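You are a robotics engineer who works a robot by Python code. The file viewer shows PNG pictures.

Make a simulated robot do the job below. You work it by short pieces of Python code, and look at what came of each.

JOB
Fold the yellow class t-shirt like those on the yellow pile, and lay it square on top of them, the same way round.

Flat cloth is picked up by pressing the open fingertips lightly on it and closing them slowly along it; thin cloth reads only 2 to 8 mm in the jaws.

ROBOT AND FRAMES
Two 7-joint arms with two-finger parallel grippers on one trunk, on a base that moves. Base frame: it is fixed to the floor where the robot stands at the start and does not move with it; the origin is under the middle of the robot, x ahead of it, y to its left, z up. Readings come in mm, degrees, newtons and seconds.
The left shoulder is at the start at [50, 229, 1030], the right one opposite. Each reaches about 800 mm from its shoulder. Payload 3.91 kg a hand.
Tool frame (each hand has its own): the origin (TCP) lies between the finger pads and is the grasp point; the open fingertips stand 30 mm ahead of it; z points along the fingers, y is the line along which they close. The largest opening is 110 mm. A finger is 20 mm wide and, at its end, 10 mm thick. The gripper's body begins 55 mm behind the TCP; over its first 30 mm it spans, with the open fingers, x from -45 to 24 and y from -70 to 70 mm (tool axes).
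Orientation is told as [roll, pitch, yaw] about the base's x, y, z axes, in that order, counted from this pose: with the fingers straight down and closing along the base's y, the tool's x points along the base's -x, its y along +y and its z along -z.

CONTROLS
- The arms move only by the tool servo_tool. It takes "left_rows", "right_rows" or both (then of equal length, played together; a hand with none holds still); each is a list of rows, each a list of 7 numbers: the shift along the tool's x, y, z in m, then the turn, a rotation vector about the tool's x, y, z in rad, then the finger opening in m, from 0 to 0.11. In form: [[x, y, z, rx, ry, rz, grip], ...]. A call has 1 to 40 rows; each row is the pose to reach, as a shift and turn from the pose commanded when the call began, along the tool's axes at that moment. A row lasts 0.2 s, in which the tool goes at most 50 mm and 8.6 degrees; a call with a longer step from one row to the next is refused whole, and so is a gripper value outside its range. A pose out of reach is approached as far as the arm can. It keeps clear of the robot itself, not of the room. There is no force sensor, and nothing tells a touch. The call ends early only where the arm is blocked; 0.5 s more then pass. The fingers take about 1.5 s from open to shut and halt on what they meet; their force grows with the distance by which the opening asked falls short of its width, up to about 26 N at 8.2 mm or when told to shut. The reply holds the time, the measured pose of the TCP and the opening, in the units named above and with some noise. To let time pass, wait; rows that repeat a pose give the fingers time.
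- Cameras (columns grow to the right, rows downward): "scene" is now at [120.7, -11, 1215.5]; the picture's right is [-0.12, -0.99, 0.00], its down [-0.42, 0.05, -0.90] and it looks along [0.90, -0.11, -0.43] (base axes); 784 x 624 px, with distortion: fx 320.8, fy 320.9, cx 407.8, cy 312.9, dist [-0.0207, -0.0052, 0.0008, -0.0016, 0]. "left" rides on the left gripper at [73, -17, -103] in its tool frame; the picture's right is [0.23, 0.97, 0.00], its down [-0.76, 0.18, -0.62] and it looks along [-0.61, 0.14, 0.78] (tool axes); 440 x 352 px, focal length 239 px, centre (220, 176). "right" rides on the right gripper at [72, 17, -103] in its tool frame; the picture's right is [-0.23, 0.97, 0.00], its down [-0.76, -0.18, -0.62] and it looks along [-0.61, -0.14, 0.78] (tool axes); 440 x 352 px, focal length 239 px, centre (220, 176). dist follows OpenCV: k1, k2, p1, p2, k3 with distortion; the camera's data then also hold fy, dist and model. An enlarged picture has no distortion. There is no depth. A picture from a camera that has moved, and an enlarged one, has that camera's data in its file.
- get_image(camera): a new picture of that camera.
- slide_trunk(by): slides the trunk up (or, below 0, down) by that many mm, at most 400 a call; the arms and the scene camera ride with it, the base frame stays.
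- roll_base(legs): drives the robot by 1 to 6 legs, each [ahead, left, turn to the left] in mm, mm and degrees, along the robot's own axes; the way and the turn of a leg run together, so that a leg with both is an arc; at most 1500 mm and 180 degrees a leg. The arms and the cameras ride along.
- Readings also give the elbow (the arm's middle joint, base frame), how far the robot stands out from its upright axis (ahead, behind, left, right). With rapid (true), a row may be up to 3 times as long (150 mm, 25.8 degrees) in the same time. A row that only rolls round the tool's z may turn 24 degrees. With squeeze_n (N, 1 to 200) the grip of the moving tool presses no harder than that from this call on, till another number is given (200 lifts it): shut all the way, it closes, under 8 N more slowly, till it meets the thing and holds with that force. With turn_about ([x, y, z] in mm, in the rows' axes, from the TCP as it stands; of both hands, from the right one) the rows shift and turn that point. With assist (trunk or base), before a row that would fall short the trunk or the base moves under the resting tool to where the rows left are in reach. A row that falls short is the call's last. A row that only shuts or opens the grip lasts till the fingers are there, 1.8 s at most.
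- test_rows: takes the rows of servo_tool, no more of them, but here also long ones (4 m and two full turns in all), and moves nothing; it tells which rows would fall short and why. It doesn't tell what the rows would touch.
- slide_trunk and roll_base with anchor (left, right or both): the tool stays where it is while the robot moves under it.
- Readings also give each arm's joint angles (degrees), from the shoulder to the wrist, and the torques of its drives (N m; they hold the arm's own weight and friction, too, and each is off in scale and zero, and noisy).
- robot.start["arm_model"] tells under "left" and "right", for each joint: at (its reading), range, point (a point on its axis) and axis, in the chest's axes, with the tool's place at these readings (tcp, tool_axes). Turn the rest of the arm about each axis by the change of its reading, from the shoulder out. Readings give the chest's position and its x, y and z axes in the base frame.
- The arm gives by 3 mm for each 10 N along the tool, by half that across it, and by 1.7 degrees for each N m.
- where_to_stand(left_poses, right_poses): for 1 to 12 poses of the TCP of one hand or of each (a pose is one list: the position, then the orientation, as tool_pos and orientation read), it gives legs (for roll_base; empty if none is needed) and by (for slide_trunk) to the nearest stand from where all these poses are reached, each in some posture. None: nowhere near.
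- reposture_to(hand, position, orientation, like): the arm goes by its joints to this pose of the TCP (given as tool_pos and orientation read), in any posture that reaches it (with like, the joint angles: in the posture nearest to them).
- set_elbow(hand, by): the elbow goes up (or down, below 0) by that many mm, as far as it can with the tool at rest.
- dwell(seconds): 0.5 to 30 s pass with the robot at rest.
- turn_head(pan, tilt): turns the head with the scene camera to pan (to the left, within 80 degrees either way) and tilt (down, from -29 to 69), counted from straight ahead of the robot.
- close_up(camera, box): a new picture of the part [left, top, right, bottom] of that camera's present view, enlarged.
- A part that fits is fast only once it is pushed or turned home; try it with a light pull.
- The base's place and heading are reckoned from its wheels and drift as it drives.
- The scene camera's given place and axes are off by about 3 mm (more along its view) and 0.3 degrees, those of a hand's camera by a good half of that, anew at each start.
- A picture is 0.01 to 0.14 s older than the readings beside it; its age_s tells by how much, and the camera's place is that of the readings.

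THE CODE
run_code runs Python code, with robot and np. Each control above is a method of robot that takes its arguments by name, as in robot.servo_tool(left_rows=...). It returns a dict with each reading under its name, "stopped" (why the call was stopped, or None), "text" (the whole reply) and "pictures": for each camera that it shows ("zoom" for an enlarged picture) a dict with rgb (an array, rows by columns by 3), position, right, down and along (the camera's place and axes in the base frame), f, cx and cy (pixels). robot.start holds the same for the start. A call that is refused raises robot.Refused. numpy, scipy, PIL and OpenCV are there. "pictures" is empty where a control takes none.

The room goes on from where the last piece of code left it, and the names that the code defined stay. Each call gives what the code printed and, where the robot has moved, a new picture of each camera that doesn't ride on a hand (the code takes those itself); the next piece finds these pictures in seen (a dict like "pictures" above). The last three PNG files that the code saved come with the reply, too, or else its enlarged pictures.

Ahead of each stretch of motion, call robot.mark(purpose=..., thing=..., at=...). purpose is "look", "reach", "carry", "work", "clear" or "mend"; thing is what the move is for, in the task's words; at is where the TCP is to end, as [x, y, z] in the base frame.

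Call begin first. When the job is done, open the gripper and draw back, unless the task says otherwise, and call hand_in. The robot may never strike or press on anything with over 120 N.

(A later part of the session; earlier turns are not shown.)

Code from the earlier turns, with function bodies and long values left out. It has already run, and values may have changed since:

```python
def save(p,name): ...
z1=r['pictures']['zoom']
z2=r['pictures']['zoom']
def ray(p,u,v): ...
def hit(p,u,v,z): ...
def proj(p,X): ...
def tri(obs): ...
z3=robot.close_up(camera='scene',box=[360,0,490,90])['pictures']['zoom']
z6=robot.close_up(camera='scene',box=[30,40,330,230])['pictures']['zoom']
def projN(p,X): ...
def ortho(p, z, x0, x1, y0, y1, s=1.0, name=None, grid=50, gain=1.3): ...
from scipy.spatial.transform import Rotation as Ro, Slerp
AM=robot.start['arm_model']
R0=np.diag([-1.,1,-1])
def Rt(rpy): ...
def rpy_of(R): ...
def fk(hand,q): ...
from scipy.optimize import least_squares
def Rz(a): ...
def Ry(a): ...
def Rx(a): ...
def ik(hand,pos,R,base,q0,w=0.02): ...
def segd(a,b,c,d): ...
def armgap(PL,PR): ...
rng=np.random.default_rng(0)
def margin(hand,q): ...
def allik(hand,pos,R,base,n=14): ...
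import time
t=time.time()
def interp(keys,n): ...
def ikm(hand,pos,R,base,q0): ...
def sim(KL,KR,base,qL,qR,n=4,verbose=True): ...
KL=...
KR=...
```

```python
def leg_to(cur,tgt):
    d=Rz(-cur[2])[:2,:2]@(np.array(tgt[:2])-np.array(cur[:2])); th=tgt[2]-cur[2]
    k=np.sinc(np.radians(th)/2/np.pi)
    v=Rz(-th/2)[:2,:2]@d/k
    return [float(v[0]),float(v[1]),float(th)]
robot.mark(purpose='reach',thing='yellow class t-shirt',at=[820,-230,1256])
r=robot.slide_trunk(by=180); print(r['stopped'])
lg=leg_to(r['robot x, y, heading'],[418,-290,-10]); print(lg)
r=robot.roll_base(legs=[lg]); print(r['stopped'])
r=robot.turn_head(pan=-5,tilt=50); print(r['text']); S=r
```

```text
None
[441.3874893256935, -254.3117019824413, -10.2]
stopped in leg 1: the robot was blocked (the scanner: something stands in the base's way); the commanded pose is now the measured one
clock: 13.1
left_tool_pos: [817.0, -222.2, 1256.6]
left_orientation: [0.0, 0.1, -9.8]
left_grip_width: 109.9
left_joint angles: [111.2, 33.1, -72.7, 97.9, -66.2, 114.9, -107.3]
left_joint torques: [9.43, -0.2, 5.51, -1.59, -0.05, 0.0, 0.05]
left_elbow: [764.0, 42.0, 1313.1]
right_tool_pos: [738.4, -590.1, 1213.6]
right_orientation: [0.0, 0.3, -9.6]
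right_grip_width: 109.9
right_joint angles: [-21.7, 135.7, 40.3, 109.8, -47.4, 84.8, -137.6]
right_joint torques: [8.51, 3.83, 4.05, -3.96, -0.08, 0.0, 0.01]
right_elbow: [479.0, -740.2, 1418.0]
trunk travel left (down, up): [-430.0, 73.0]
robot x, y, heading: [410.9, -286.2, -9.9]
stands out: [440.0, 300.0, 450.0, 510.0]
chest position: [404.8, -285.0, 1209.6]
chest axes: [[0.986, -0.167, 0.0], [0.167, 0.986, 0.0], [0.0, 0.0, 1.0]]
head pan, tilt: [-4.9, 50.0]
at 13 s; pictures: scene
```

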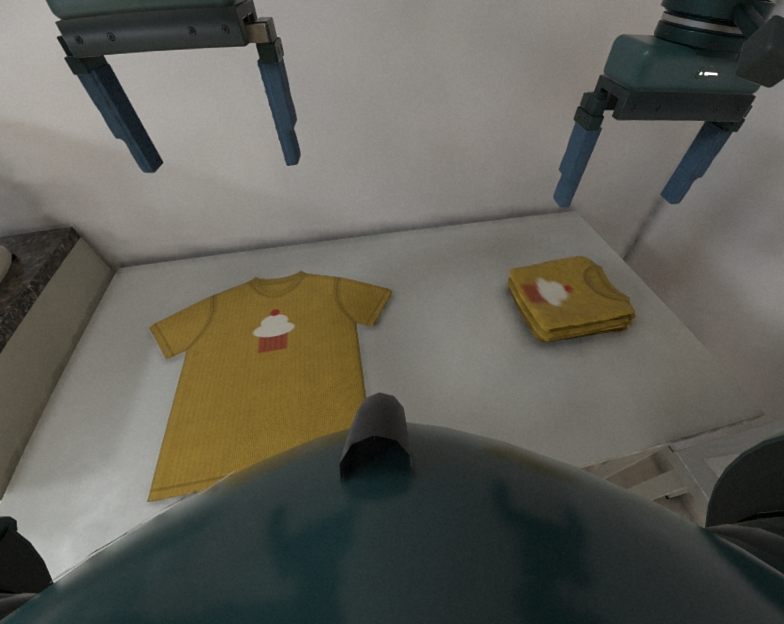

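```python
s2=seen['scene']; print({k:v for k,v in s2.items() if k!='rgb'})
p2=robot.close_up(camera='scene',box=[490,240,650,360])['pictures']['zoom']; save(p2,'p2.png')
t2=robot.close_up(camera='scene',box=[120,255,430,510])['pictures']['zoom']; save(t2,'t2.png')
p3=robot.close_up(camera='scene',box=[520,290,645,355])['pictures']['zoom']; save(p3,'p3.png')
```

```text
{'position': array([ 508.3, -309.3, 1358. ]), 'right': array([-0.2511, -0.968 ,  0.    ]), 'down': array([-0.7417,  0.1924, -0.6425]), 'along': array([ 0.6219, -0.1613, -0.7663]), 'f': 320.8, 'cx': 407.8, 'cy': 312.9, 'fy': 320.9, 'dist': array([-0.0207, -0.0052,  0.0008, -0.0016,  0.    ]), 'model': 'radial', 'age_s': 0.116}
at 13 s; pictures: p2.png, t2.png, p3.png
```

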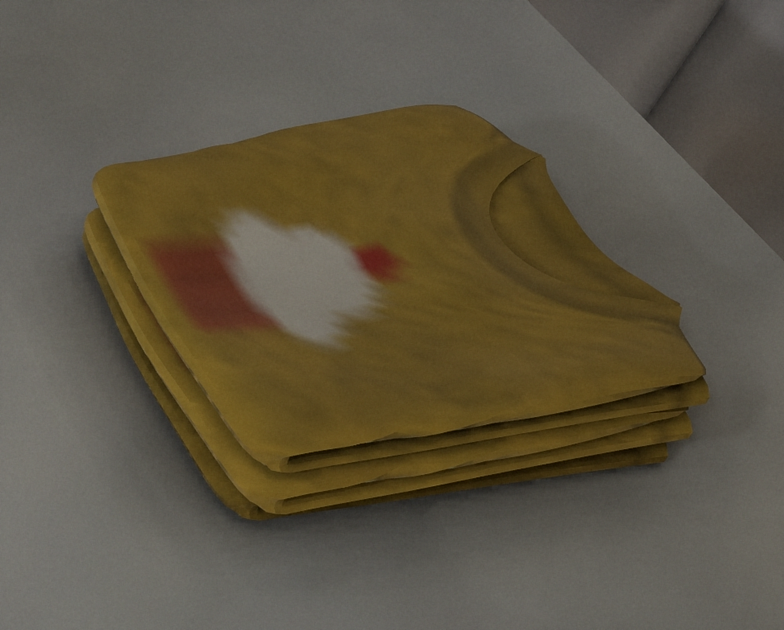

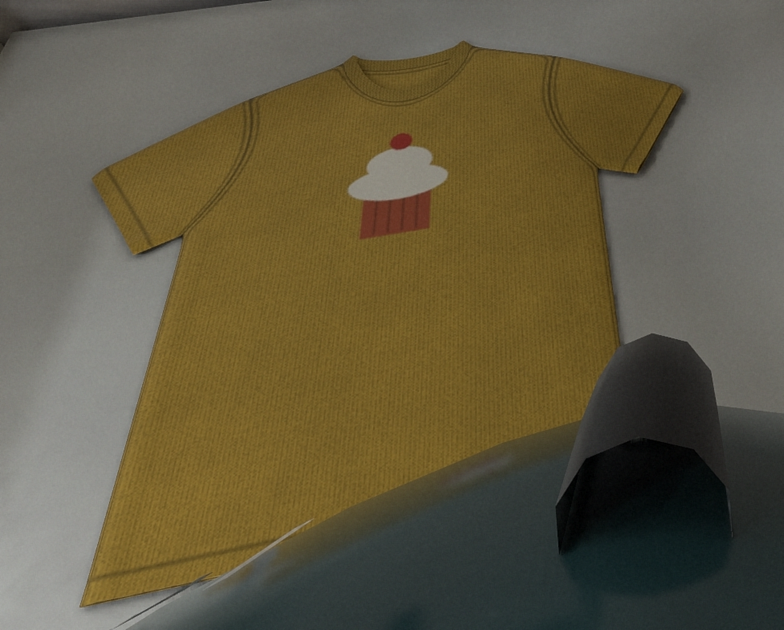

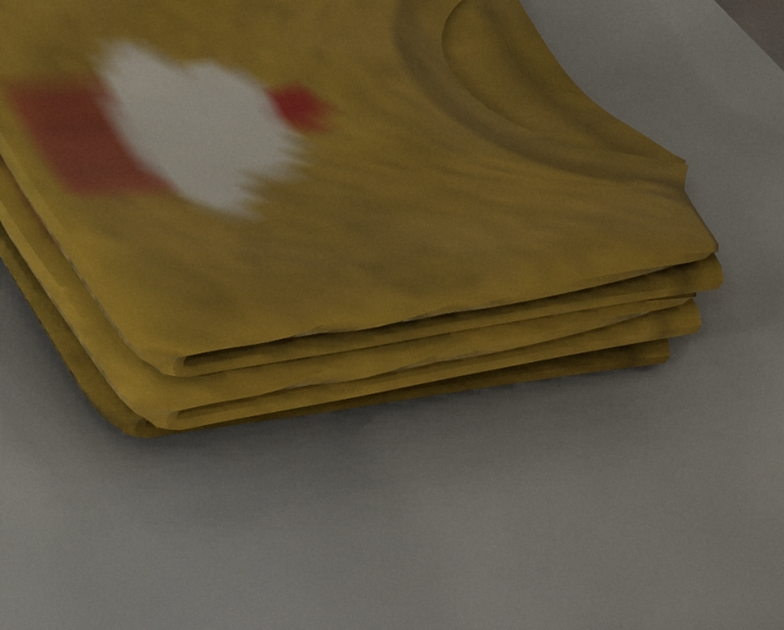

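```python
print('cherry',tri([(z1,392,220),(z6,394,241),(t2,401,141)]))
print('hemL',tri([(z1,144.5,473),(z6,286,535),(t2,80,606)]))
print('slvR',tri([(z1,689,206),(z6,656,157),(t2,683,88)]))
print('slvL',tri([(z1,83,224),(z6,56,336),(t2,92,180)]))
print('cupL',tri([(z1,367,275),(z6,396,301),(t2,360,239)]))
print('pile neck far',tri([(z3,512,58),(p2,543,156)]))
print('pile neck near',tri([(z3,668,127),(p2,681,303)]))
print('pile shoulder near',tri([(z3,696,147),(p2,706,374),(z2,611,284)]))
print('pile bottom hem near',tri([(z3,696,305),(p2,666,461),(z2,597,386)]))
print('pile bottom fold near',tri([(p2,252,520),(z2,212,388)]))
ortho(t2,795,620,1220,-450,200,1.2,'o1.png')
ortho(p2,843,740,1040,-950,-630,2.5,'o2.png')
```

```text
cherry (array([1049.8, -131.6,  787.9]), [1.9, 2.6, 0.7])
hemL (array([698.3,  65.2, 788. ]), [1.7, 2.2, 0.6])
slvR (array([1053.4, -412.1,  784.9]), [2.2, 3.2, 1.2])
slvL (array([1071.4,  144.5,  789.7]), [1.6, 1.8, 0.3])
cupL (array([943.1, -97.3, 788.4]), [1.9, 2.0, 0.3])
pile neck far (array([ 961.7, -925.5,  828.3]), [0.2, 0.2])
pile neck near (array([ 857. , -926.3,  826.1]), [0.6, 0.6])
pile shoulder near (array([ 811. , -893.2,  837.1]), [1.6, 1.0, 2.4])
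pile bottom hem near (array([ 802.6, -900.2,  781.1]), [1.4, 1.2, 2.2])
pile bottom fold near (array([ 818.9, -690.1,  786. ]), [1.8, 1.8])
at 13 s; pictures: o1.png, o2.png
```

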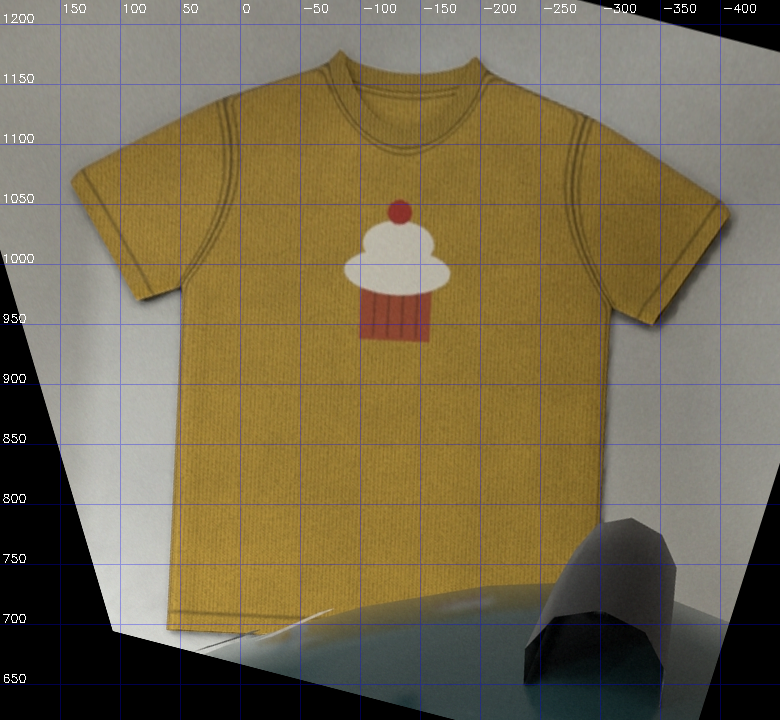

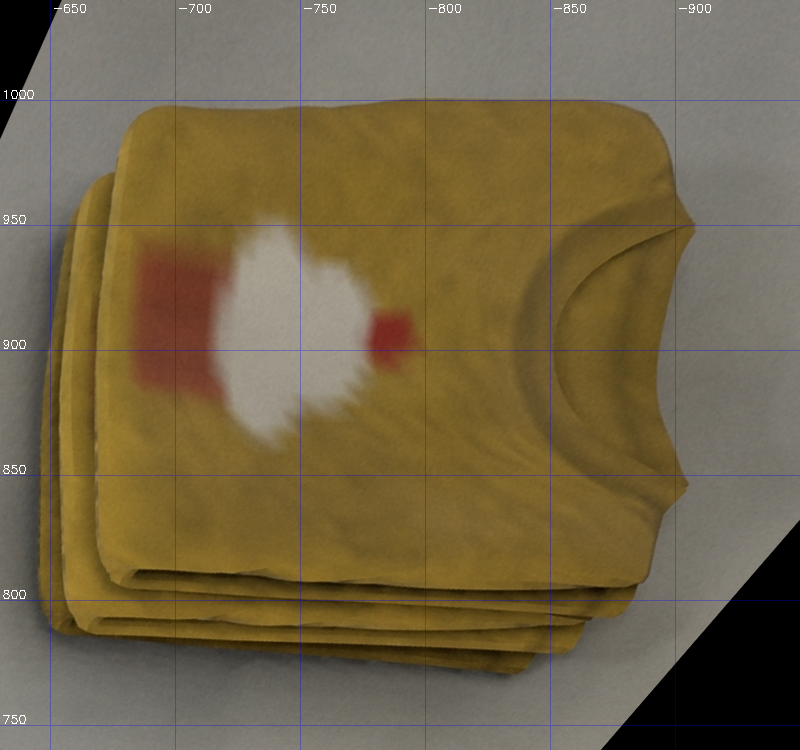

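```python
from scipy.interpolate import PchipInterpolator
from scipy.spatial.transform import RotationSpline
CMD={}; GR={'left':.11,'right':.11}
def sync(r,hands=('left','right')):
    for h in hands: CMD[h]=(np.array(r[h+'_tool_pos'],float),Rt(r[h+'_orientation']))
def rows_of(h,poses,grips):
    p0,Rc=CMD[h]
    return [[*(Rc.T@(np.array(p)-p0)/1000).tolist(),*Ro.from_matrix(Rc.T@R).as_rotvec().tolist(),float(g)] for (p,R),g in zip(poses,grips)]
def path(h,keys,n,ts=None,ease=True):
    # keys: list of (pos,R,grip) after the present commanded pose
    P=np.array([CMD[h][0]]+[k[0] for k in keys],float); Rs=Ro.from_matrix([CMD[h][1]]+[k[1] for k in keys]); G=np.array([GR[h]]+[k[2] for k in keys])
    ts=np.linspace(0,1,len(P)) if ts is None else np.array([0]+list(ts),float)
    u=np.linspace(0,1,n+1)[1:]
    if ease: u=0.5*u+0.5*(u*u*(3-2*u))
    u=np.clip(u,0,1)
    pp=PchipInterpolator(ts,P)(u) if len(P)>2 else P[0]+(P[1]-P[0])*u[:,None]
    rr=Slerp(ts,Rs)(u).as_matrix(); gg=np.interp(u,ts,G)
    return list(zip(pp,rr)),list(gg)
def brief(r):
    print('t',r['clock'],'stopped',r['stopped'])
    for h in ('left','right'):
        print(h,r[h+'_tool_pos'],r[h+'_orientation'],'w',r[h+'_grip_width'],'q',np.round(r[h+'_joint angles']).tolist(),'tq',r[h+'_joint torques'],'err',(np.array(r[h+'_tool_pos'])-CMD[h][0]).round(1) if h in CMD else None)
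def play(L=None,R=None,test=False,quiet=False,**kw):
    global S
    a={}
    if L: a['left_rows']=rows_of('left',*L)
    if R: a['right_rows']=rows_of('right',*R)
    if test:
        r=robot.test_rows(**a); print(r['text']); return r
    r=robot.servo_tool(**a,**kw); S=r
    for h,X in (('left',L),('right',R)):
        if X: CMD[h]=(np.array(X[0][-1][0],float),X[0][-1][1]); GR[h]=X[1][-1]
    if r['stopped']: print(r['text']); 
    if not quiet: brief(r)
    return r
def go(L=None,R=None,n=10,ts=None,ease=True,**kw):
    return play(path('left',L,n,ts,ease) if L else None,path('right',R,n,ts,ease) if R else None,**kw)
sync(S)
print(hit(z1,720,450,788),hit(z6,742,355,788),hit(t2,683,88,788),hit(t2,638,173,788))
RL1=Rz(-25)@Ry(-20)@R0; RR1=Rz(-3)@Ry(-8)@R0
PL1=np.array([1022,-382,816.]); PR1=np.array([700,-272,816.])
go(L=[(PL1+[-25,10,90],RL1,.055)],n=14,test=True)
```

```text
[ 681.41878812 -291.54217355  788.        ] [ 672.92655508 -292.27546222  788.        ] [1050.87610055 -410.39431613  788.        ] [ 953.99766495 -345.39152585  788.        ]
every row is in reach
at 13 s; pictures: scene
```

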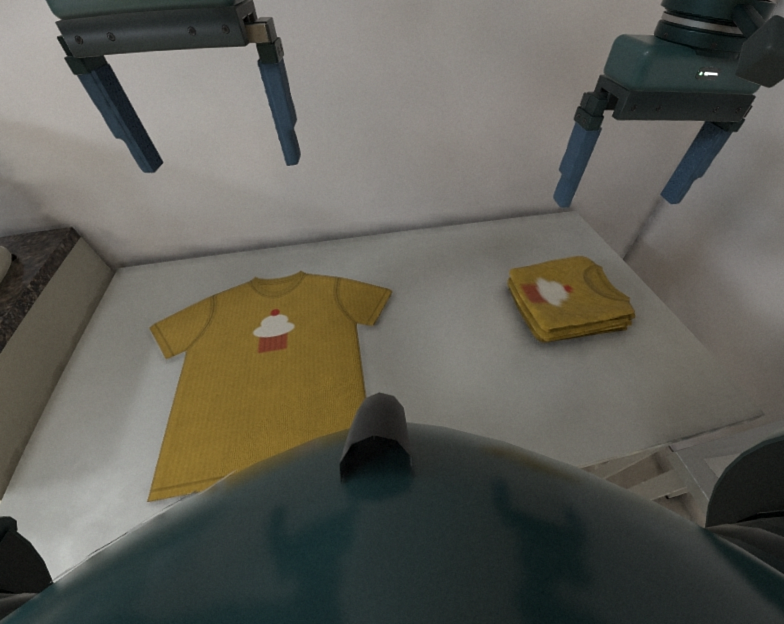

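```python
robot.mark(purpose='reach',thing='right hem corner of the yellow t-shirt',at=[695,-280,930])
try:
    r=robot.reposture_to(hand='right',position=[695,-280,930],orientation=rpy_of(RR1).tolist(),like=[88,2,-120,118,62,-68,112])
    S=r; sync(r,['right']); brief(r)
except robot.Refused as e:
    print('refused',e)
```

```text
refused it found no way there; nothing moved
at 13 s; pictures: scene
```

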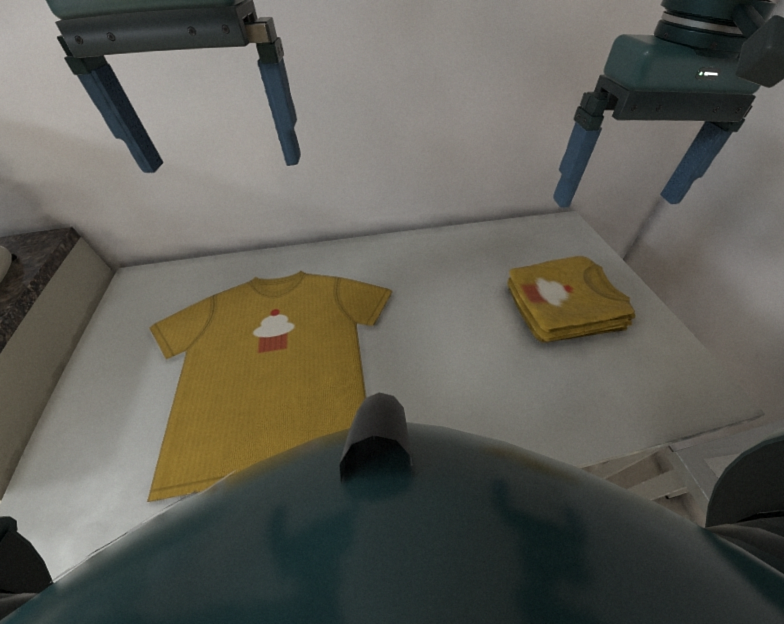

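```python
go(R=[([695,-280,930],RR1,.055)],n=14,test=True)
go(R=[([740,-450,1050],Rz(-90)@R0,.08),([695,-280,930],RR1@Rz(180),.055)],n=30,test=True)
base=[404.8,-285,-9.9,1209.6]
q0=np.array(S['right_joint angles'])
def wfk(h,q,base):
    t,R,P=fk(h,q); Rb=Rz(base[2]); o=np.array([base[0],base[1],base[3]]); return Rb@t+o,Rb@R,P@Rb.T+o
for R_,qq in ((RR1,[88,2,-120,118,62,-68,112]),(RR1,[72,3,-107,116,-128,87,-74]),(RR1@Rz(180),[72,3,-107,116,-128,87,106])):
    q1,e,_=ik('right',[695,-280,930],R_,base,np.array(qq,float)); print(q1.round(),e)
    for t in np.linspace(0,1,6): print('  ',wfk('right',q0+(q1-q0)*t,base)[0].round())
```

```text
right hand would fall short: row 8, 9, 10, 11, 12, 13, 14 (row 8: joint 1, 2 at its end (1 is at the shoulder); short by 25.0 mm and 1.0 degrees; another posture of the arm reaches the last pose; with assist the robot looks for a place from which the rows are in reach)
right hand would fall short: row 16, 17, 18, 19, 20, 21, 22, 23, 24, 25, 26, 27, 28, 29, 30 (row 16: joint 1, 2 at its end (1 is at the shoulder); short by 4.0 mm and 1.0 degrees; another posture of the arm reaches the last pose; with assist the robot looks for a place from which the rows are in reach)
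[  93.    1. -110.  115.   76.  -74.  110.] 0.0033540208498534833
   [ 737. -592. 1213.]
   [ 770. -627. 1240.]
   [ 844. -659. 1236.]
   [ 927. -522. 1154.]
   [ 849. -272. 1053.]
   [ 695. -280.  930.]
[  75.    5.  -97.  115. -114.   91.  -76.] 0.0026749661342925298
   [ 737. -592. 1213.]
   [ 698. -727. 1149.]
   [ 695. -705. 1024.]
   [ 732. -556.  948.]
   [ 732. -383.  938.]
   [ 695. -280.  930.]
[  75.    5.  -97.  115. -114.   91.  104.] 0.002675330831256928
   [ 737. -592. 1213.]
   [ 698. -727. 1149.]
   [ 695. -705. 1024.]
   [ 732. -556.  948.]
   [ 732. -383.  938.]
   [ 695. -280.  930.]
at 13 s; pictures: scene
```

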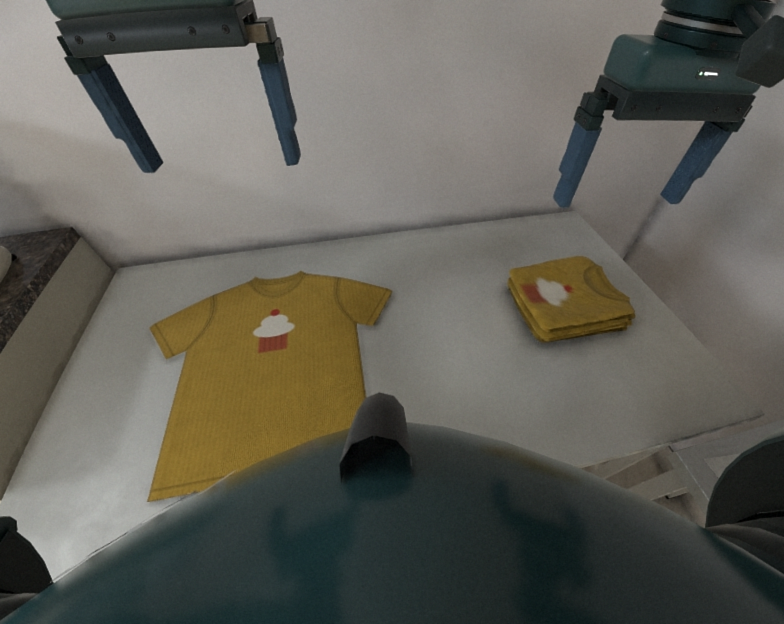

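```python
RR1=Rz(-3)@Ry(-8)@R0@Rz(180)
robot.mark(purpose='reach',thing='right hem corner of the yellow t-shirt',at=[695,-280,930])
for pos in ([695,-280,930],[700,-350,940],[710,-420,950],[720,-500,960]):
    q1,e,_=ik('right',pos,RR1,base,np.array([78,8,-100,118,-112,88,100.]))
    try:
        r=robot.reposture_to(hand='right',position=pos,orientation=rpy_of(RR1).tolist(),like=q1.tolist())
        S=r; sync(r,['right']); print(pos); brief(r); break
    except robot.Refused as e:
        print(pos,'refused',e)
```

```text
[695, -280, 930] refused it found no way there; nothing moved
[700, -350, 940] refused it found no way there; nothing moved
[710, -420, 950]
t 17.9 stopped None
left [817.0, -222.1, 1256.5] [0.0, 0.1, -9.8] w 109.9 q [111.0, 33.0, -73.0, 98.0, -66.0, 115.0, -107.0] tq [9.66, -0.56, 5.57, -1.65, 0.02, 0.01, 0.04] err [ 0.   0.1 -0.1]
right [710.2, -420.5, 950.3] [0.0, 8.0, 176.9] w 109.9 q [80.0, 34.0, -96.0, 130.0, -112.0, 86.0, 91.0] tq [11.43, -0.63, 4.49, 1.75, -0.31, 0.12, 0.05] err [0. 0. 0.]
at 18 s; pictures: scene
```

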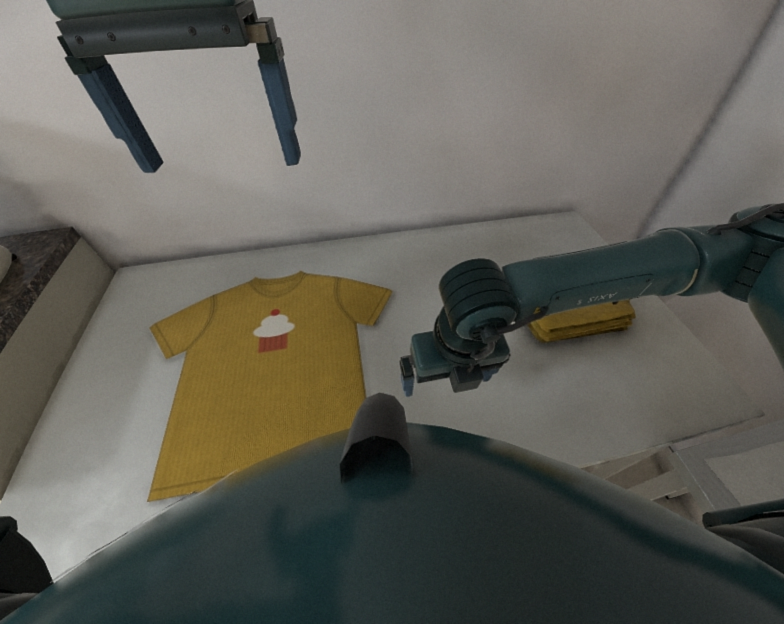

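```python
def cam(c,name=None):
    p=robot.get_image(camera=c)['pictures'][c]
    if name: save(p,name)
    return p
def zoom(c,box,name=None):
    p=robot.close_up(camera=c,box=[int(b) for b in box])['pictures']['zoom']
    if name: save(p,name)
    return p
ra=cam('right','ra.png'); print({k:v for k,v in ra.items() if k!='rgb'})
zoom('scene',[380,250,540,410],'zz.png')
go(L=[(PL1+[-25,10,90],RL1,.055)],R=[([695,-275,890],RR1,.055)],n=14,test=True)
```

```text
{'position': array([ 767.4, -441.3, 1063.1]), 'right': array([-0.2777, -0.9601, -0.0297]), 'down': array([-0.8302,  0.2244,  0.5104]), 'along': array([-0.4834,  0.1664, -0.8595]), 'f': 238.9, 'cx': 220.0, 'cy': 176.0, 'age_s': 0.101}
every row is in reach
at 18 s; pictures: scene, ra.png, zz.png
```

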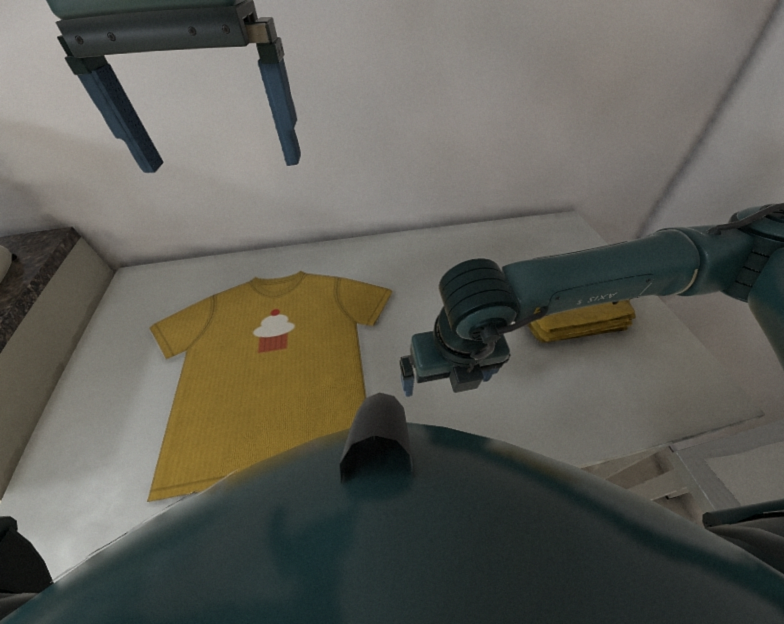

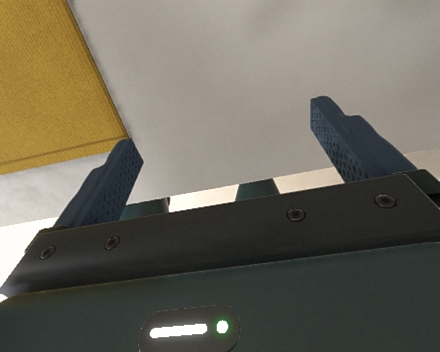

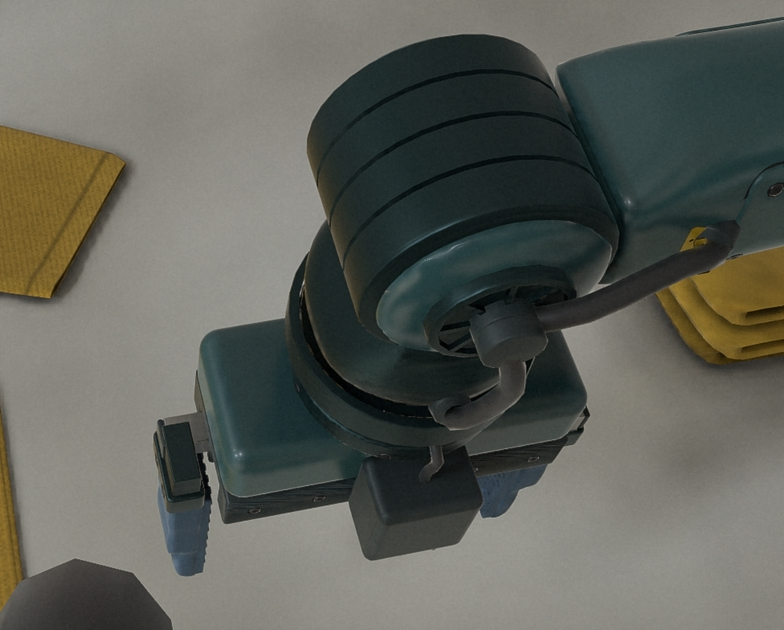

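```python
robot.mark(purpose='reach',thing='right sleeve tip and right hem corner of the yellow t-shirt',at=(PL1+[-25,10,80]).tolist())
go(L=[(PL1+[-25,10,80],RL1,.055)],R=[([695,-278,885],RR1,.055)],n=14)
rb=cam('right'); lb=cam('left')
rbz=zoom('right',[120,40,320,200],'rb.png'); lbz=zoom('left',[120,40,320,200],'lb.png')
```

```text
t 21.5 stopped None
left [997.1, -371.9, 895.6] [0.0, -19.8, -25.1] w 55.3 q [82.0, 8.0, -104.0, 62.0, -105.0, 59.0, -134.0] tq [12.99, 0.26, 5.59, 0.35, -0.3, -0.28, 0.07] err [ 0.1  0.1 -0.4]
right [694.3, -277.7, 884.5] [0.2, 7.8, 177.1] w 54.9 q [70.0, 5.0, -101.0, 112.0, -120.0, 88.0, 103.0] tq [10.76, -1.81, 4.98, 2.35, -0.25, 0.05, 0.0] err [-0.7  0.3 -0.5]
at 22 s; pictures: scene, rb.png, lb.png
```

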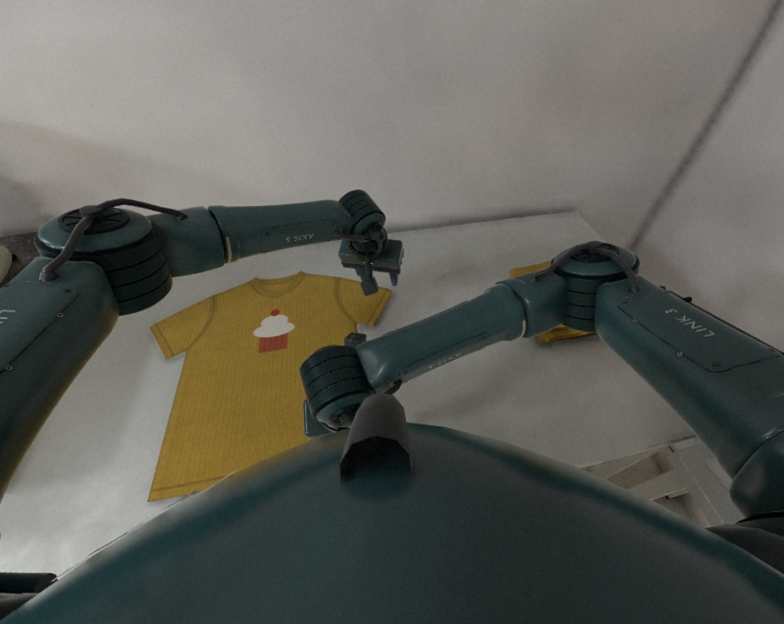

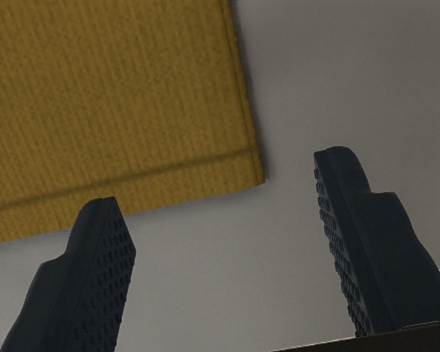

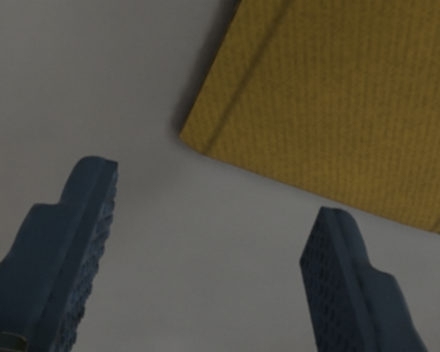

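```python
print('hem corner',tri([(ra,128,137),(rbz,265,182)]), hit(rbz,265,182,787),hit(rbz,228,0,787),hit(rbz,0,243,787))
print('stitch',tri([(ra,125,131),(rbz,257,149)]))
print('sleeve',hit(lbz,180,138,789),hit(lbz,240,0,789),hit(lbz,440,235,789), tri([(lbz,180,138),(t2,683,88)]))
ortho(rb,787,640,790,-350,-200,4,'o1.png',grid=10,gain=1)
ortho(lb,789,950,1100,-450,-300,4,'o2.png',grid=10,gain=1)
```

```text
hem corner (array([ 689.5, -292.5,  789.7]), [7.0, 7.0]) [ 681.27982386 -291.31710672  787.        ] [ 747.99805298 -294.14753615  787.        ] [ 685.58360235 -171.76434765  787.        ]
stitch (array([ 699.4, -291.7,  785.8]), [4.3, 4.3])
sleeve [1041.52211411 -408.96270404  789.        ] [ 988.12427971 -372.02409429  789.        ] [1122.97619631 -293.75075953  789.        ] (array([1034.9, -406.5,  801.2]), [2.8, 2.8])
at 22 s; pictures: o1.png, o2.png
```

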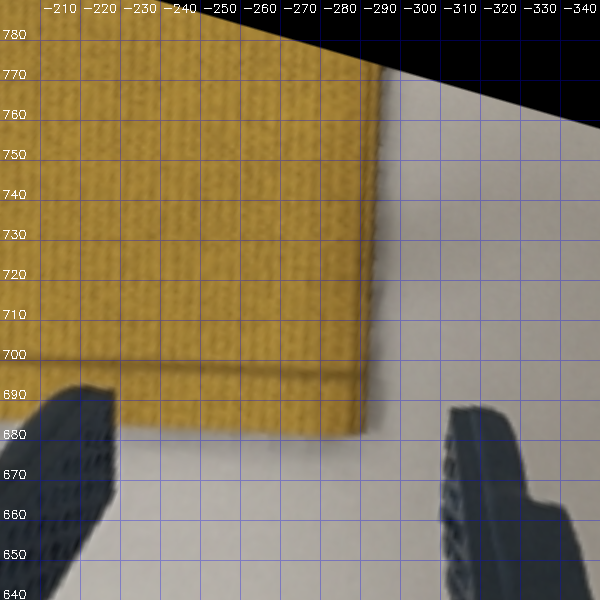

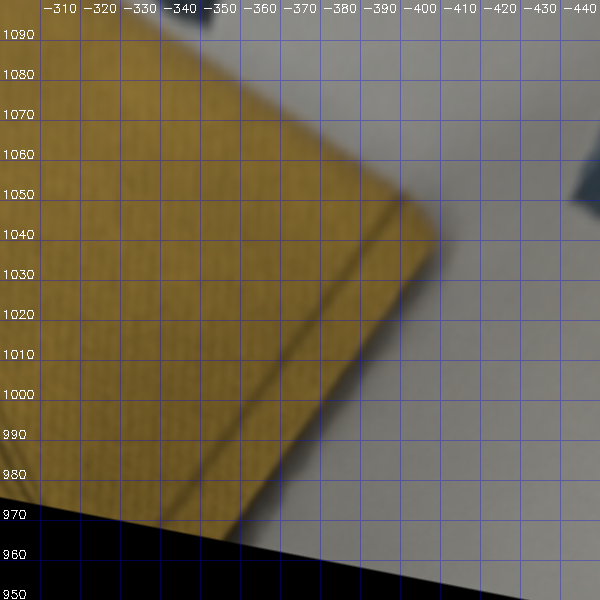

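```python
RL1=Rz(-30)@Ry(-20)@R0
PL1=np.array([1036,-375,826.]); PR1=np.array([702,-265,826.])
robot.mark(purpose='reach',thing='right sleeve tip and right hem corner of the yellow t-shirt',at=(PL1-[0,0,12]).tolist())
go(L=[(PL1,RL1,.05)],R=[(PR1,RR1,.05)],n=6)
rc=cam('right'); lc=cam('left')
rcz=zoom('right',[120,40,320,200],'rb.png'); lcz=zoom('left',[120,40,320,200],'lb.png')
```

```text
t 23.3 stopped None
left [1035.6, -375.5, 825.9] [0.1, -19.8, -29.8] w 49.7 q [72.0, -3.0, -101.0, 33.0, -100.0, 51.0, -159.0] tq [13.39, -0.38, 3.2, 0.5, -0.23, -0.46, 0.1] err [-0.4 -0.5 -0.1]
right [701.6, -264.8, 825.6] [0.0, 8.1, 177.0] w 50.4 q [66.0, 2.0, -107.0, 102.0, -126.0, 81.0, 102.0] tq [10.01, -3.16, 4.73, 2.26, -0.27, 0.05, 0.06] err [-0.4  0.2 -0.4]
at 23 s; pictures: scene, rb.png, lb.png
```

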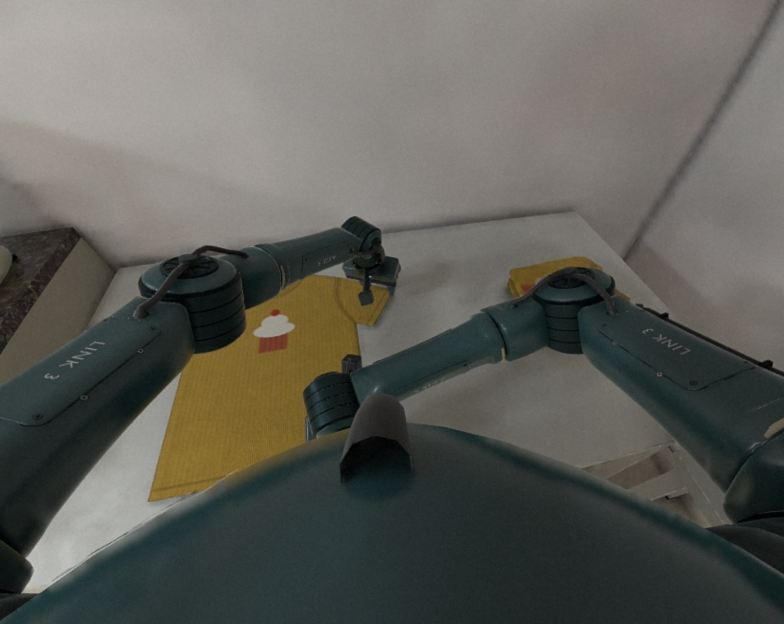

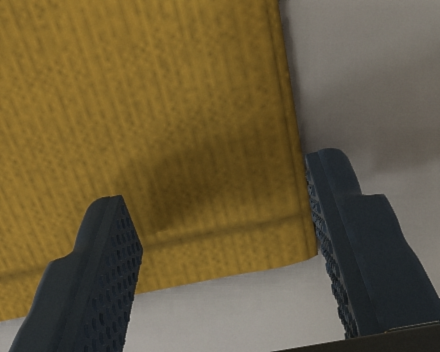

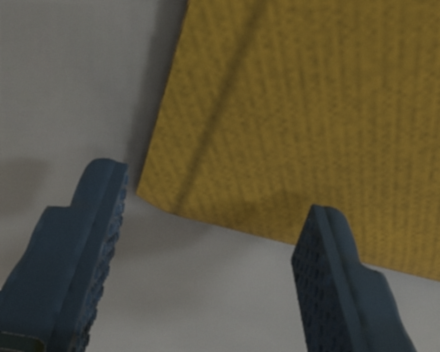

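```python
print('hem corner',tri([(rbz,265,182),(rcz,317,255)]), tri([(rbz,257,149),(rcz,306,213)]))
print('sleeve',tri([(lbz,180,138),(lcz,137,192)]),tri([(lbz,205,153),(lcz,175,213)]))
def tipinfo(r,h):
    p=np.array(r[h+'_tool_pos']);R=Rt(r[h+'_orientation']);w=r[h+'_grip_width']/2
    return [ (p+R@np.array([sx*10,sy*w,30])).round(1) for sy in(-1,1) for sx in (-1,1)]
for h,z in (('left',lcz),('right',rcz)):
    for t in tipinfo(S,h): print(h,t,proj(z,t).round())
ortho(rc,787,640,790,-350,-200,4,'o1.png',grid=10,gain=1)
ortho(lc,787,950,1100,-450,-300,4,'o2.png',grid=10,gain=1)
```

```text
hem corner (array([ 681. , -290.9,  786.7]), [0.4, 0.4]) (array([ 693.1, -290.7,  779.9]), [0.6, 0.6])
sleeve (array([1049.3, -412.9,  778.6]), [0.6, 0.6]) (array([1057.4, -402.4,  782.1]), [0.0, 0.0])
left [1040.3 -406.8  801. ] [132. 226.]
left [1023.9 -397.4  794.2] [141. 163.]
left [1064.9 -363.6  801.1] [294. 258.]
left [1048.6 -354.3  794.3] [316. 201.]
right [ 697.3 -239.3  794.5] [145. 259.]
right [ 717.  -240.4  797.3] [123. 202.]
right [ 694.6 -289.7  794.5] [309. 226.]
right [ 714.4 -290.7  797.3] [299. 164.]
at 23 s; pictures: o1.png, o2.png
```

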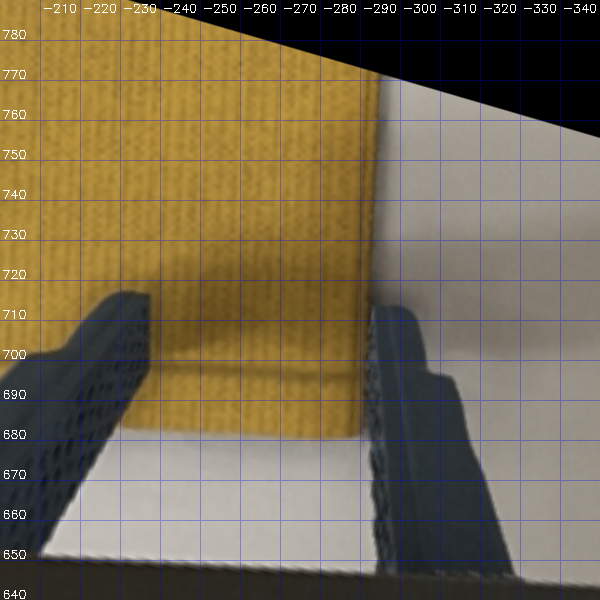

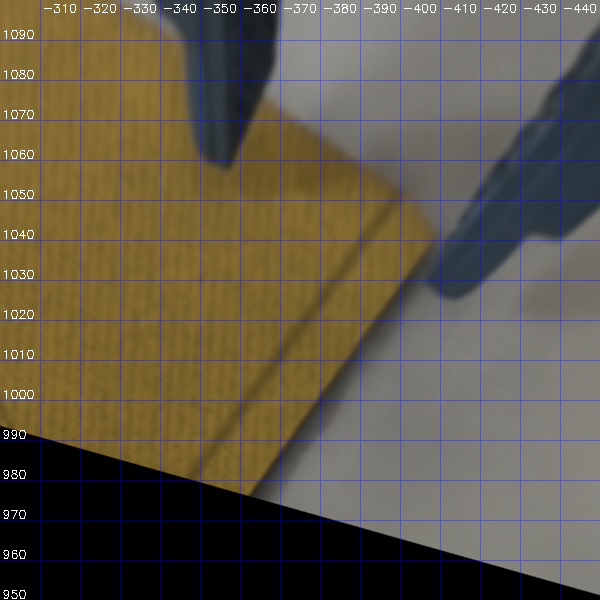

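```python
PL1=np.array([1036,-368,826.]); PR1=np.array([702,-262,826.])
def fz(h,r,ref):
    # vertical tip force from torque change against a reference reading
    q=np.array(r[h+'_joint angles']); t0=fk(h,q)[0]; J=np.array([(fk(h,q+np.eye(7)[i]*.01)[0]-t0)/np.radians(.01)/1000 for i in range(7)])
    d=np.array(r[h+'_joint torques'])-np.array(ref[h+'_joint torques'])
    return float(-(J[:,2]@d)/(J[:,2]@J[:,2]))
ref=S
for z in (818,815,813):
    r=go(L=[(np.r_[PL1[:2],z],RL1,.05)],R=[(np.r_[PR1[:2],z],RR1,.05)],n=2 if z==818 else 1,quiet=True)
    print(z,[(h,round(r[h+'_tool_pos'][2]-z,1),round(fz(h,r,ref),1),r[h+'_joint torques']) for h in ('left','right')])
    if max(r[h+'_tool_pos'][2]-z for h in ('left','right'))>1.2: break
zoom('right',[120,40,320,200],'rb.png'); zoom('left',[120,40,320,200],'lb.png');
```

```text
818 [('left', -0.3, 0.6, [12.82, -1.05, 3.56, -0.04, -0.05, -0.49, -0.01]), ('right', -0.2, 1.4, [9.79, -2.51, 4.21, 2.58, -0.18, -0.08, 0.08])]
815 [('left', 0.3, 0.9, [12.66, -1.03, 3.48, 0.22, -0.12, -0.47, 0.01]), ('right', 2.3, 6.5, [8.18, -2.23, 2.98, 1.84, -0.07, -0.25, 0.0])]
at 25 s; pictures: scene, rb.png, lb.png
```

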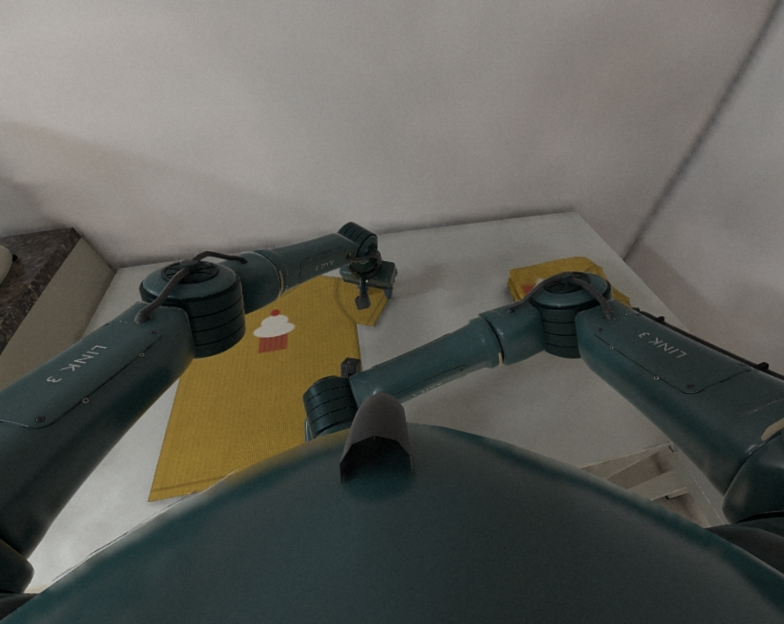

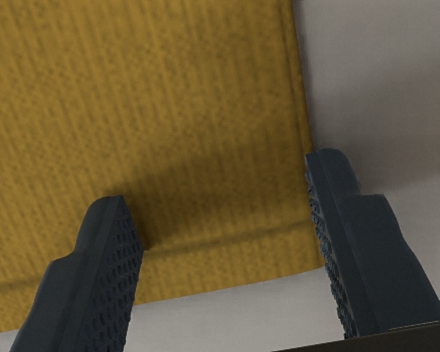

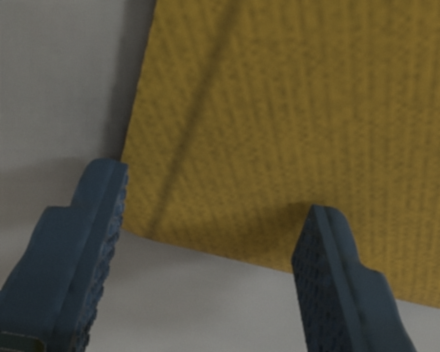

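```python
r=go(L=[(np.r_[PL1[:2],813],RL1,.05)],R=[(np.r_[PR1[:2],815.5],RR1,.05)],n=1,quiet=True)
print([(h,round(r[h+'_tool_pos'][2]-CMD[h][0][2],1),round(fz(h,r,ref),1)) for h in ('left','right')])
def grip_rows(h,gs): return ([CMD[h]]*len(gs),list(gs))
def pinch(hands=('left','right'),step=.005,**kw):
    g0=max(GR[h] for h in hands); n=int(round(g0/step)); a={}
    for h in hands: a['L' if h=='left' else 'R']=grip_rows(h,list(np.linspace(GR[h],0,n+1)[1:]))
    return play(**a,**kw)
if r['left_tool_pos'][2]-813>0.8:
    pinch()
zoom('right',[120,40,320,200],'rb.png'); zoom('left',[120,40,320,200],'lb.png');
```

```text
[('left', np.float64(0.1), 1.0), ('right', np.float64(1.8), 3.7)]
at 25 s; pictures: scene, rb.png, lb.png
```

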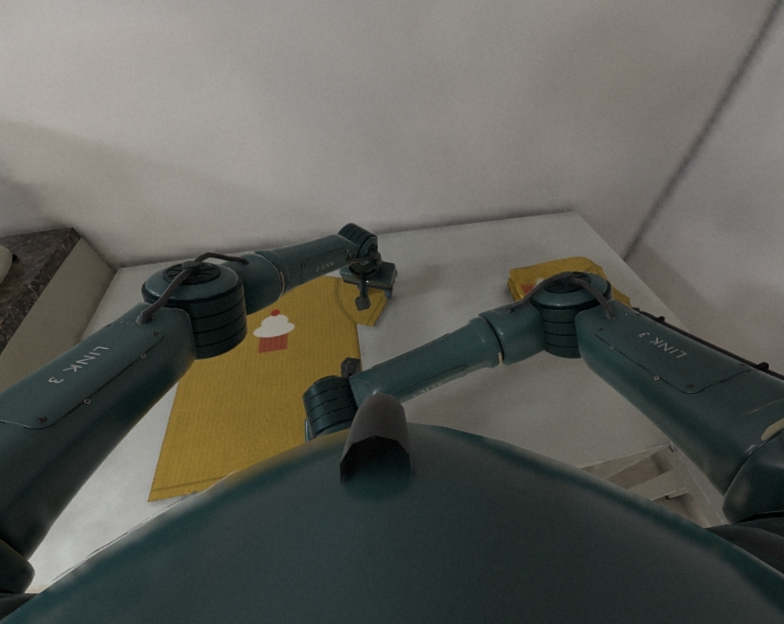

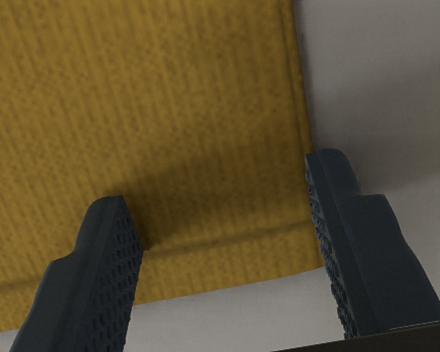

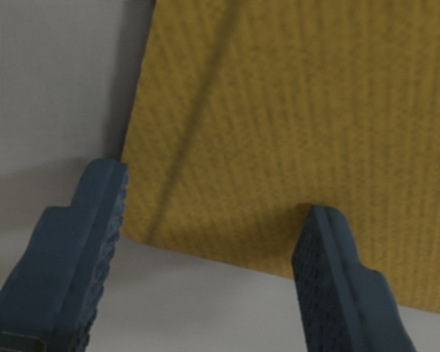

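```python
def touch(hs,zmin,step=2.0,lag=1.2):
    todo=list(hs)
    while todo:
        a={('L' if h=='left' else 'R'):[(CMD[h][0]-[0,0,step],CMD[h][1],GR[h])] for h in todo}
        r=go(**a,n=1,quiet=True)
        for h in list(todo):
            e=r[h+'_tool_pos'][2]-CMD[h][0][2]; print(h,'cmd',CMD[h][0][2].round(1),'lag',round(e,1),'F',round(fz(h,r,ref),1))
            if e>lag or CMD[h][0][2]<=zmin: todo.remove(h)
    return r
r=touch(['left'],805)
if r['left_tool_pos'][2]-CMD['left'][0][2]>1.2: pinch()
zoom('right',[120,40,320,200],'rb.png'); zoom('left',[120,40,320,200],'lb.png');
```

```text
left cmd 811.0 lag 0.2 F 0.8
left cmd 809.0 lag 1.2 F 2.7
t 35.2 stopped None
left [1036.4, -367.3, 810.1] [0.0, -20.0, -30.0] w 3.1 q [70.0, -3.0, -101.0, 30.0, -99.0, 49.0, -161.0] tq [11.67, -0.95, 2.88, 0.44, 0.0, -0.28, 0.06] err [0.4 0.7 1.1]
right [701.1, -261.3, 817.6] [-0.2, 8.2, 177.3] w 5.2 q [65.0, 1.0, -107.0, 101.0, -127.0, 80.0, 101.0] tq [8.96, -2.03, 3.28, 1.98, 0.04, 0.13, 0.01] err [-0.9  0.7  2.1]
at 35 s; pictures: scene, rb.png, lb.png
```

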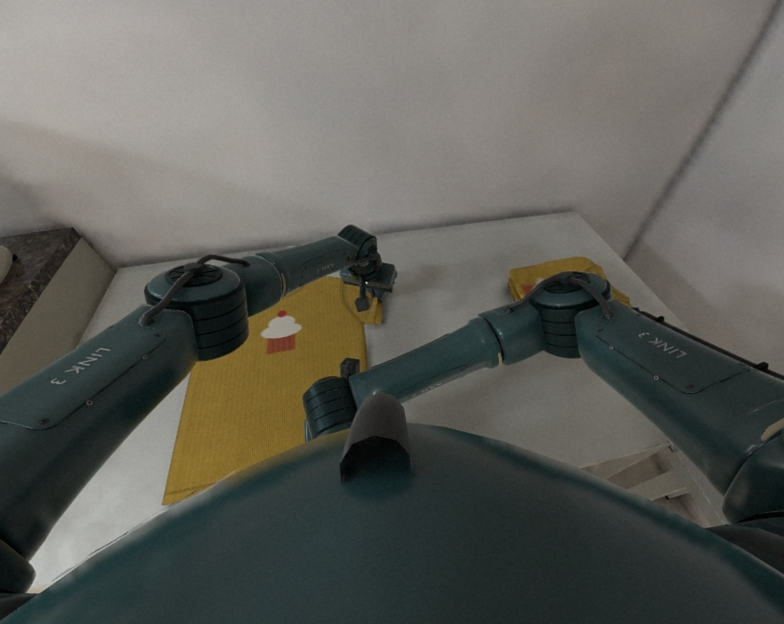

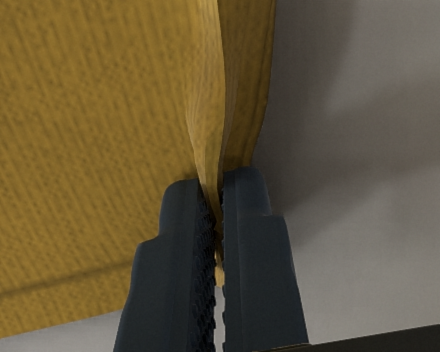

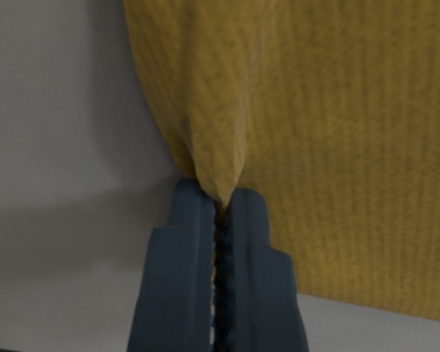

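```python
def tip2tcp(t,R): return np.array(t,float)-30*R[:,2]
def tcp2tip(p,R): return np.array(p,float)+30*R[:,2]
tL0=tcp2tip(*CMD['left']); tR0=tcp2tip(*CMD['right']); print(tL0,tR0,np.linalg.norm(tL0-tR0))
d0=Rz(3)@(tL0-tR0); print(d0)
sm=lambda u: u*u*(3-2*u)
def lift_pose(t):
    f=sm(np.clip((t-.08)/.92,0,1)); psi=-3+90*f; beta=np.radians(90*min(1,t*1.4))
    ds=d0[0]+(350-d0[0])*min(1,t*2); dw=86
    d=Rz(psi)@np.array([ds,-dw*np.cos(beta),dw*np.sin(beta)+d0[2]*(1-min(1,t*3))])
    c0=(tL0+tR0)/2; c1=np.array([1120,-392,1245.])
    c=np.r_[c0[:2]+(c1[:2]-c0[:2])*f,c0[2]+(c1[2]-c0[2])*t]
    T=Ry(-35*f)@Rz(90*f)
    RL=T@RL1; RR=T@RR1
    return (tip2tcp(c+d/2,RL),RL),(tip2tcp(c-d/2,RR),RR)
def seq(fn,us,gl=0,gr=0):
    X=[fn(u) for u in us]
    return ([x[0] for x in X],[gl]*len(X)),([x[1] for x in X],[gr]*len(X))
print(lift_pose(0)[0][0],lift_pose(1)[0][0],lift_pose(1)[1][0])
r=play(*seq(lift_pose,np.linspace(0,1,31)[1:]),test=True)
if 'every row' in r['text']:
    robot.mark(purpose='work',thing='yellow class t-shirt: lift it to turn it over',at=lift_pose(1)[0][0].tolist())
    robot.turn_head(pan=0,tilt=36)
    play(*seq(lift_pose,np.linspace(0,.25,9)[1:]))
    cam('right','rb.png'); cam('left','lb.png')
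```

```text
[1044.88594398 -373.13030215  780.80922138] [ 706.16947107 -262.21851272  785.79195794] 356.447894816043
[344.05694831 -93.03273817  -4.98273656]
[1036.18403254 -364.48844998  809.        ] [1108.78672851 -226.1257754  1308.14991352] [1093.62237962 -570.92963965 1226.21006964]
every row is in reach
t 38.4 stopped None
left [1062.6, -341.6, 947.8] [1.3, -22.7, -22.4] w 3.1 q [86.0, 8.0, -100.0, 52.0, -101.0, 60.0, -144.0] tq [13.43, -0.19, 5.25, -0.5, -0.23, -0.49, 0.03] err [ 0.1  0.1 -0.4]
right [715.1, -303.3, 905.9] [0.3, 11.1, -174.8] w 5.2 q [76.0, 10.0, -101.0, 116.0, -120.0, 85.0, 94.0] tq [10.75, -2.38, 4.98, 1.59, -0.25, 0.07, 0.03] err [-0.5  0.3 -0.4]
at 39 s; pictures: scene, rb.png, lb.png
```

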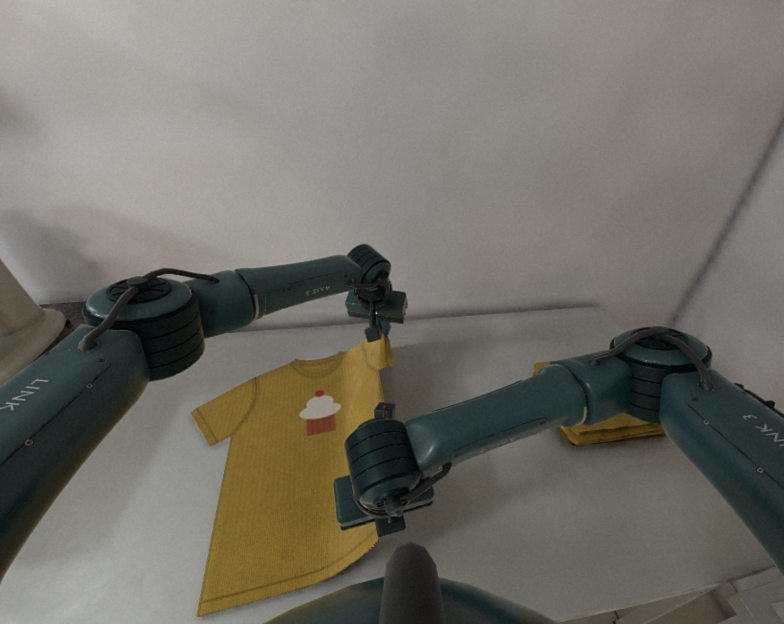

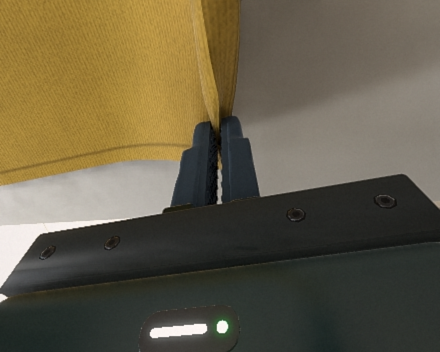

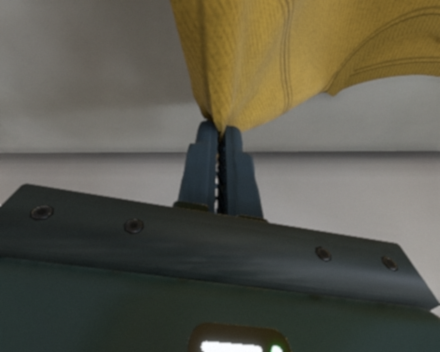

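```python
play(*seq(lift_pose,np.linspace(.25,1,25)[1:]))
zoom('scene',[230,130,590,500],'zz.png');
```

```text
t 44.2 stopped None
left [1109.3, -226.3, 1307.8] [-36.3, -33.6, 76.7] w 3.1 q [116.0, 9.0, -97.0, 45.0, -114.0, 88.0, -73.0] tq [12.85, 0.73, 3.92, -1.85, -0.94, -0.45, 0.06] err [ 0.5 -0.2 -0.3]
right [1093.7, -569.4, 1225.6] [35.5, 8.3, -87.9] w 3.8 q [105.0, 14.0, -86.0, 32.0, -86.0, 71.0, -80.0] tq [18.08, -0.16, 2.7, 0.19, -0.18, -0.64, 0.02] err [ 0.1  1.5 -0.6]
at 45 s; pictures: scene, zz.png
```

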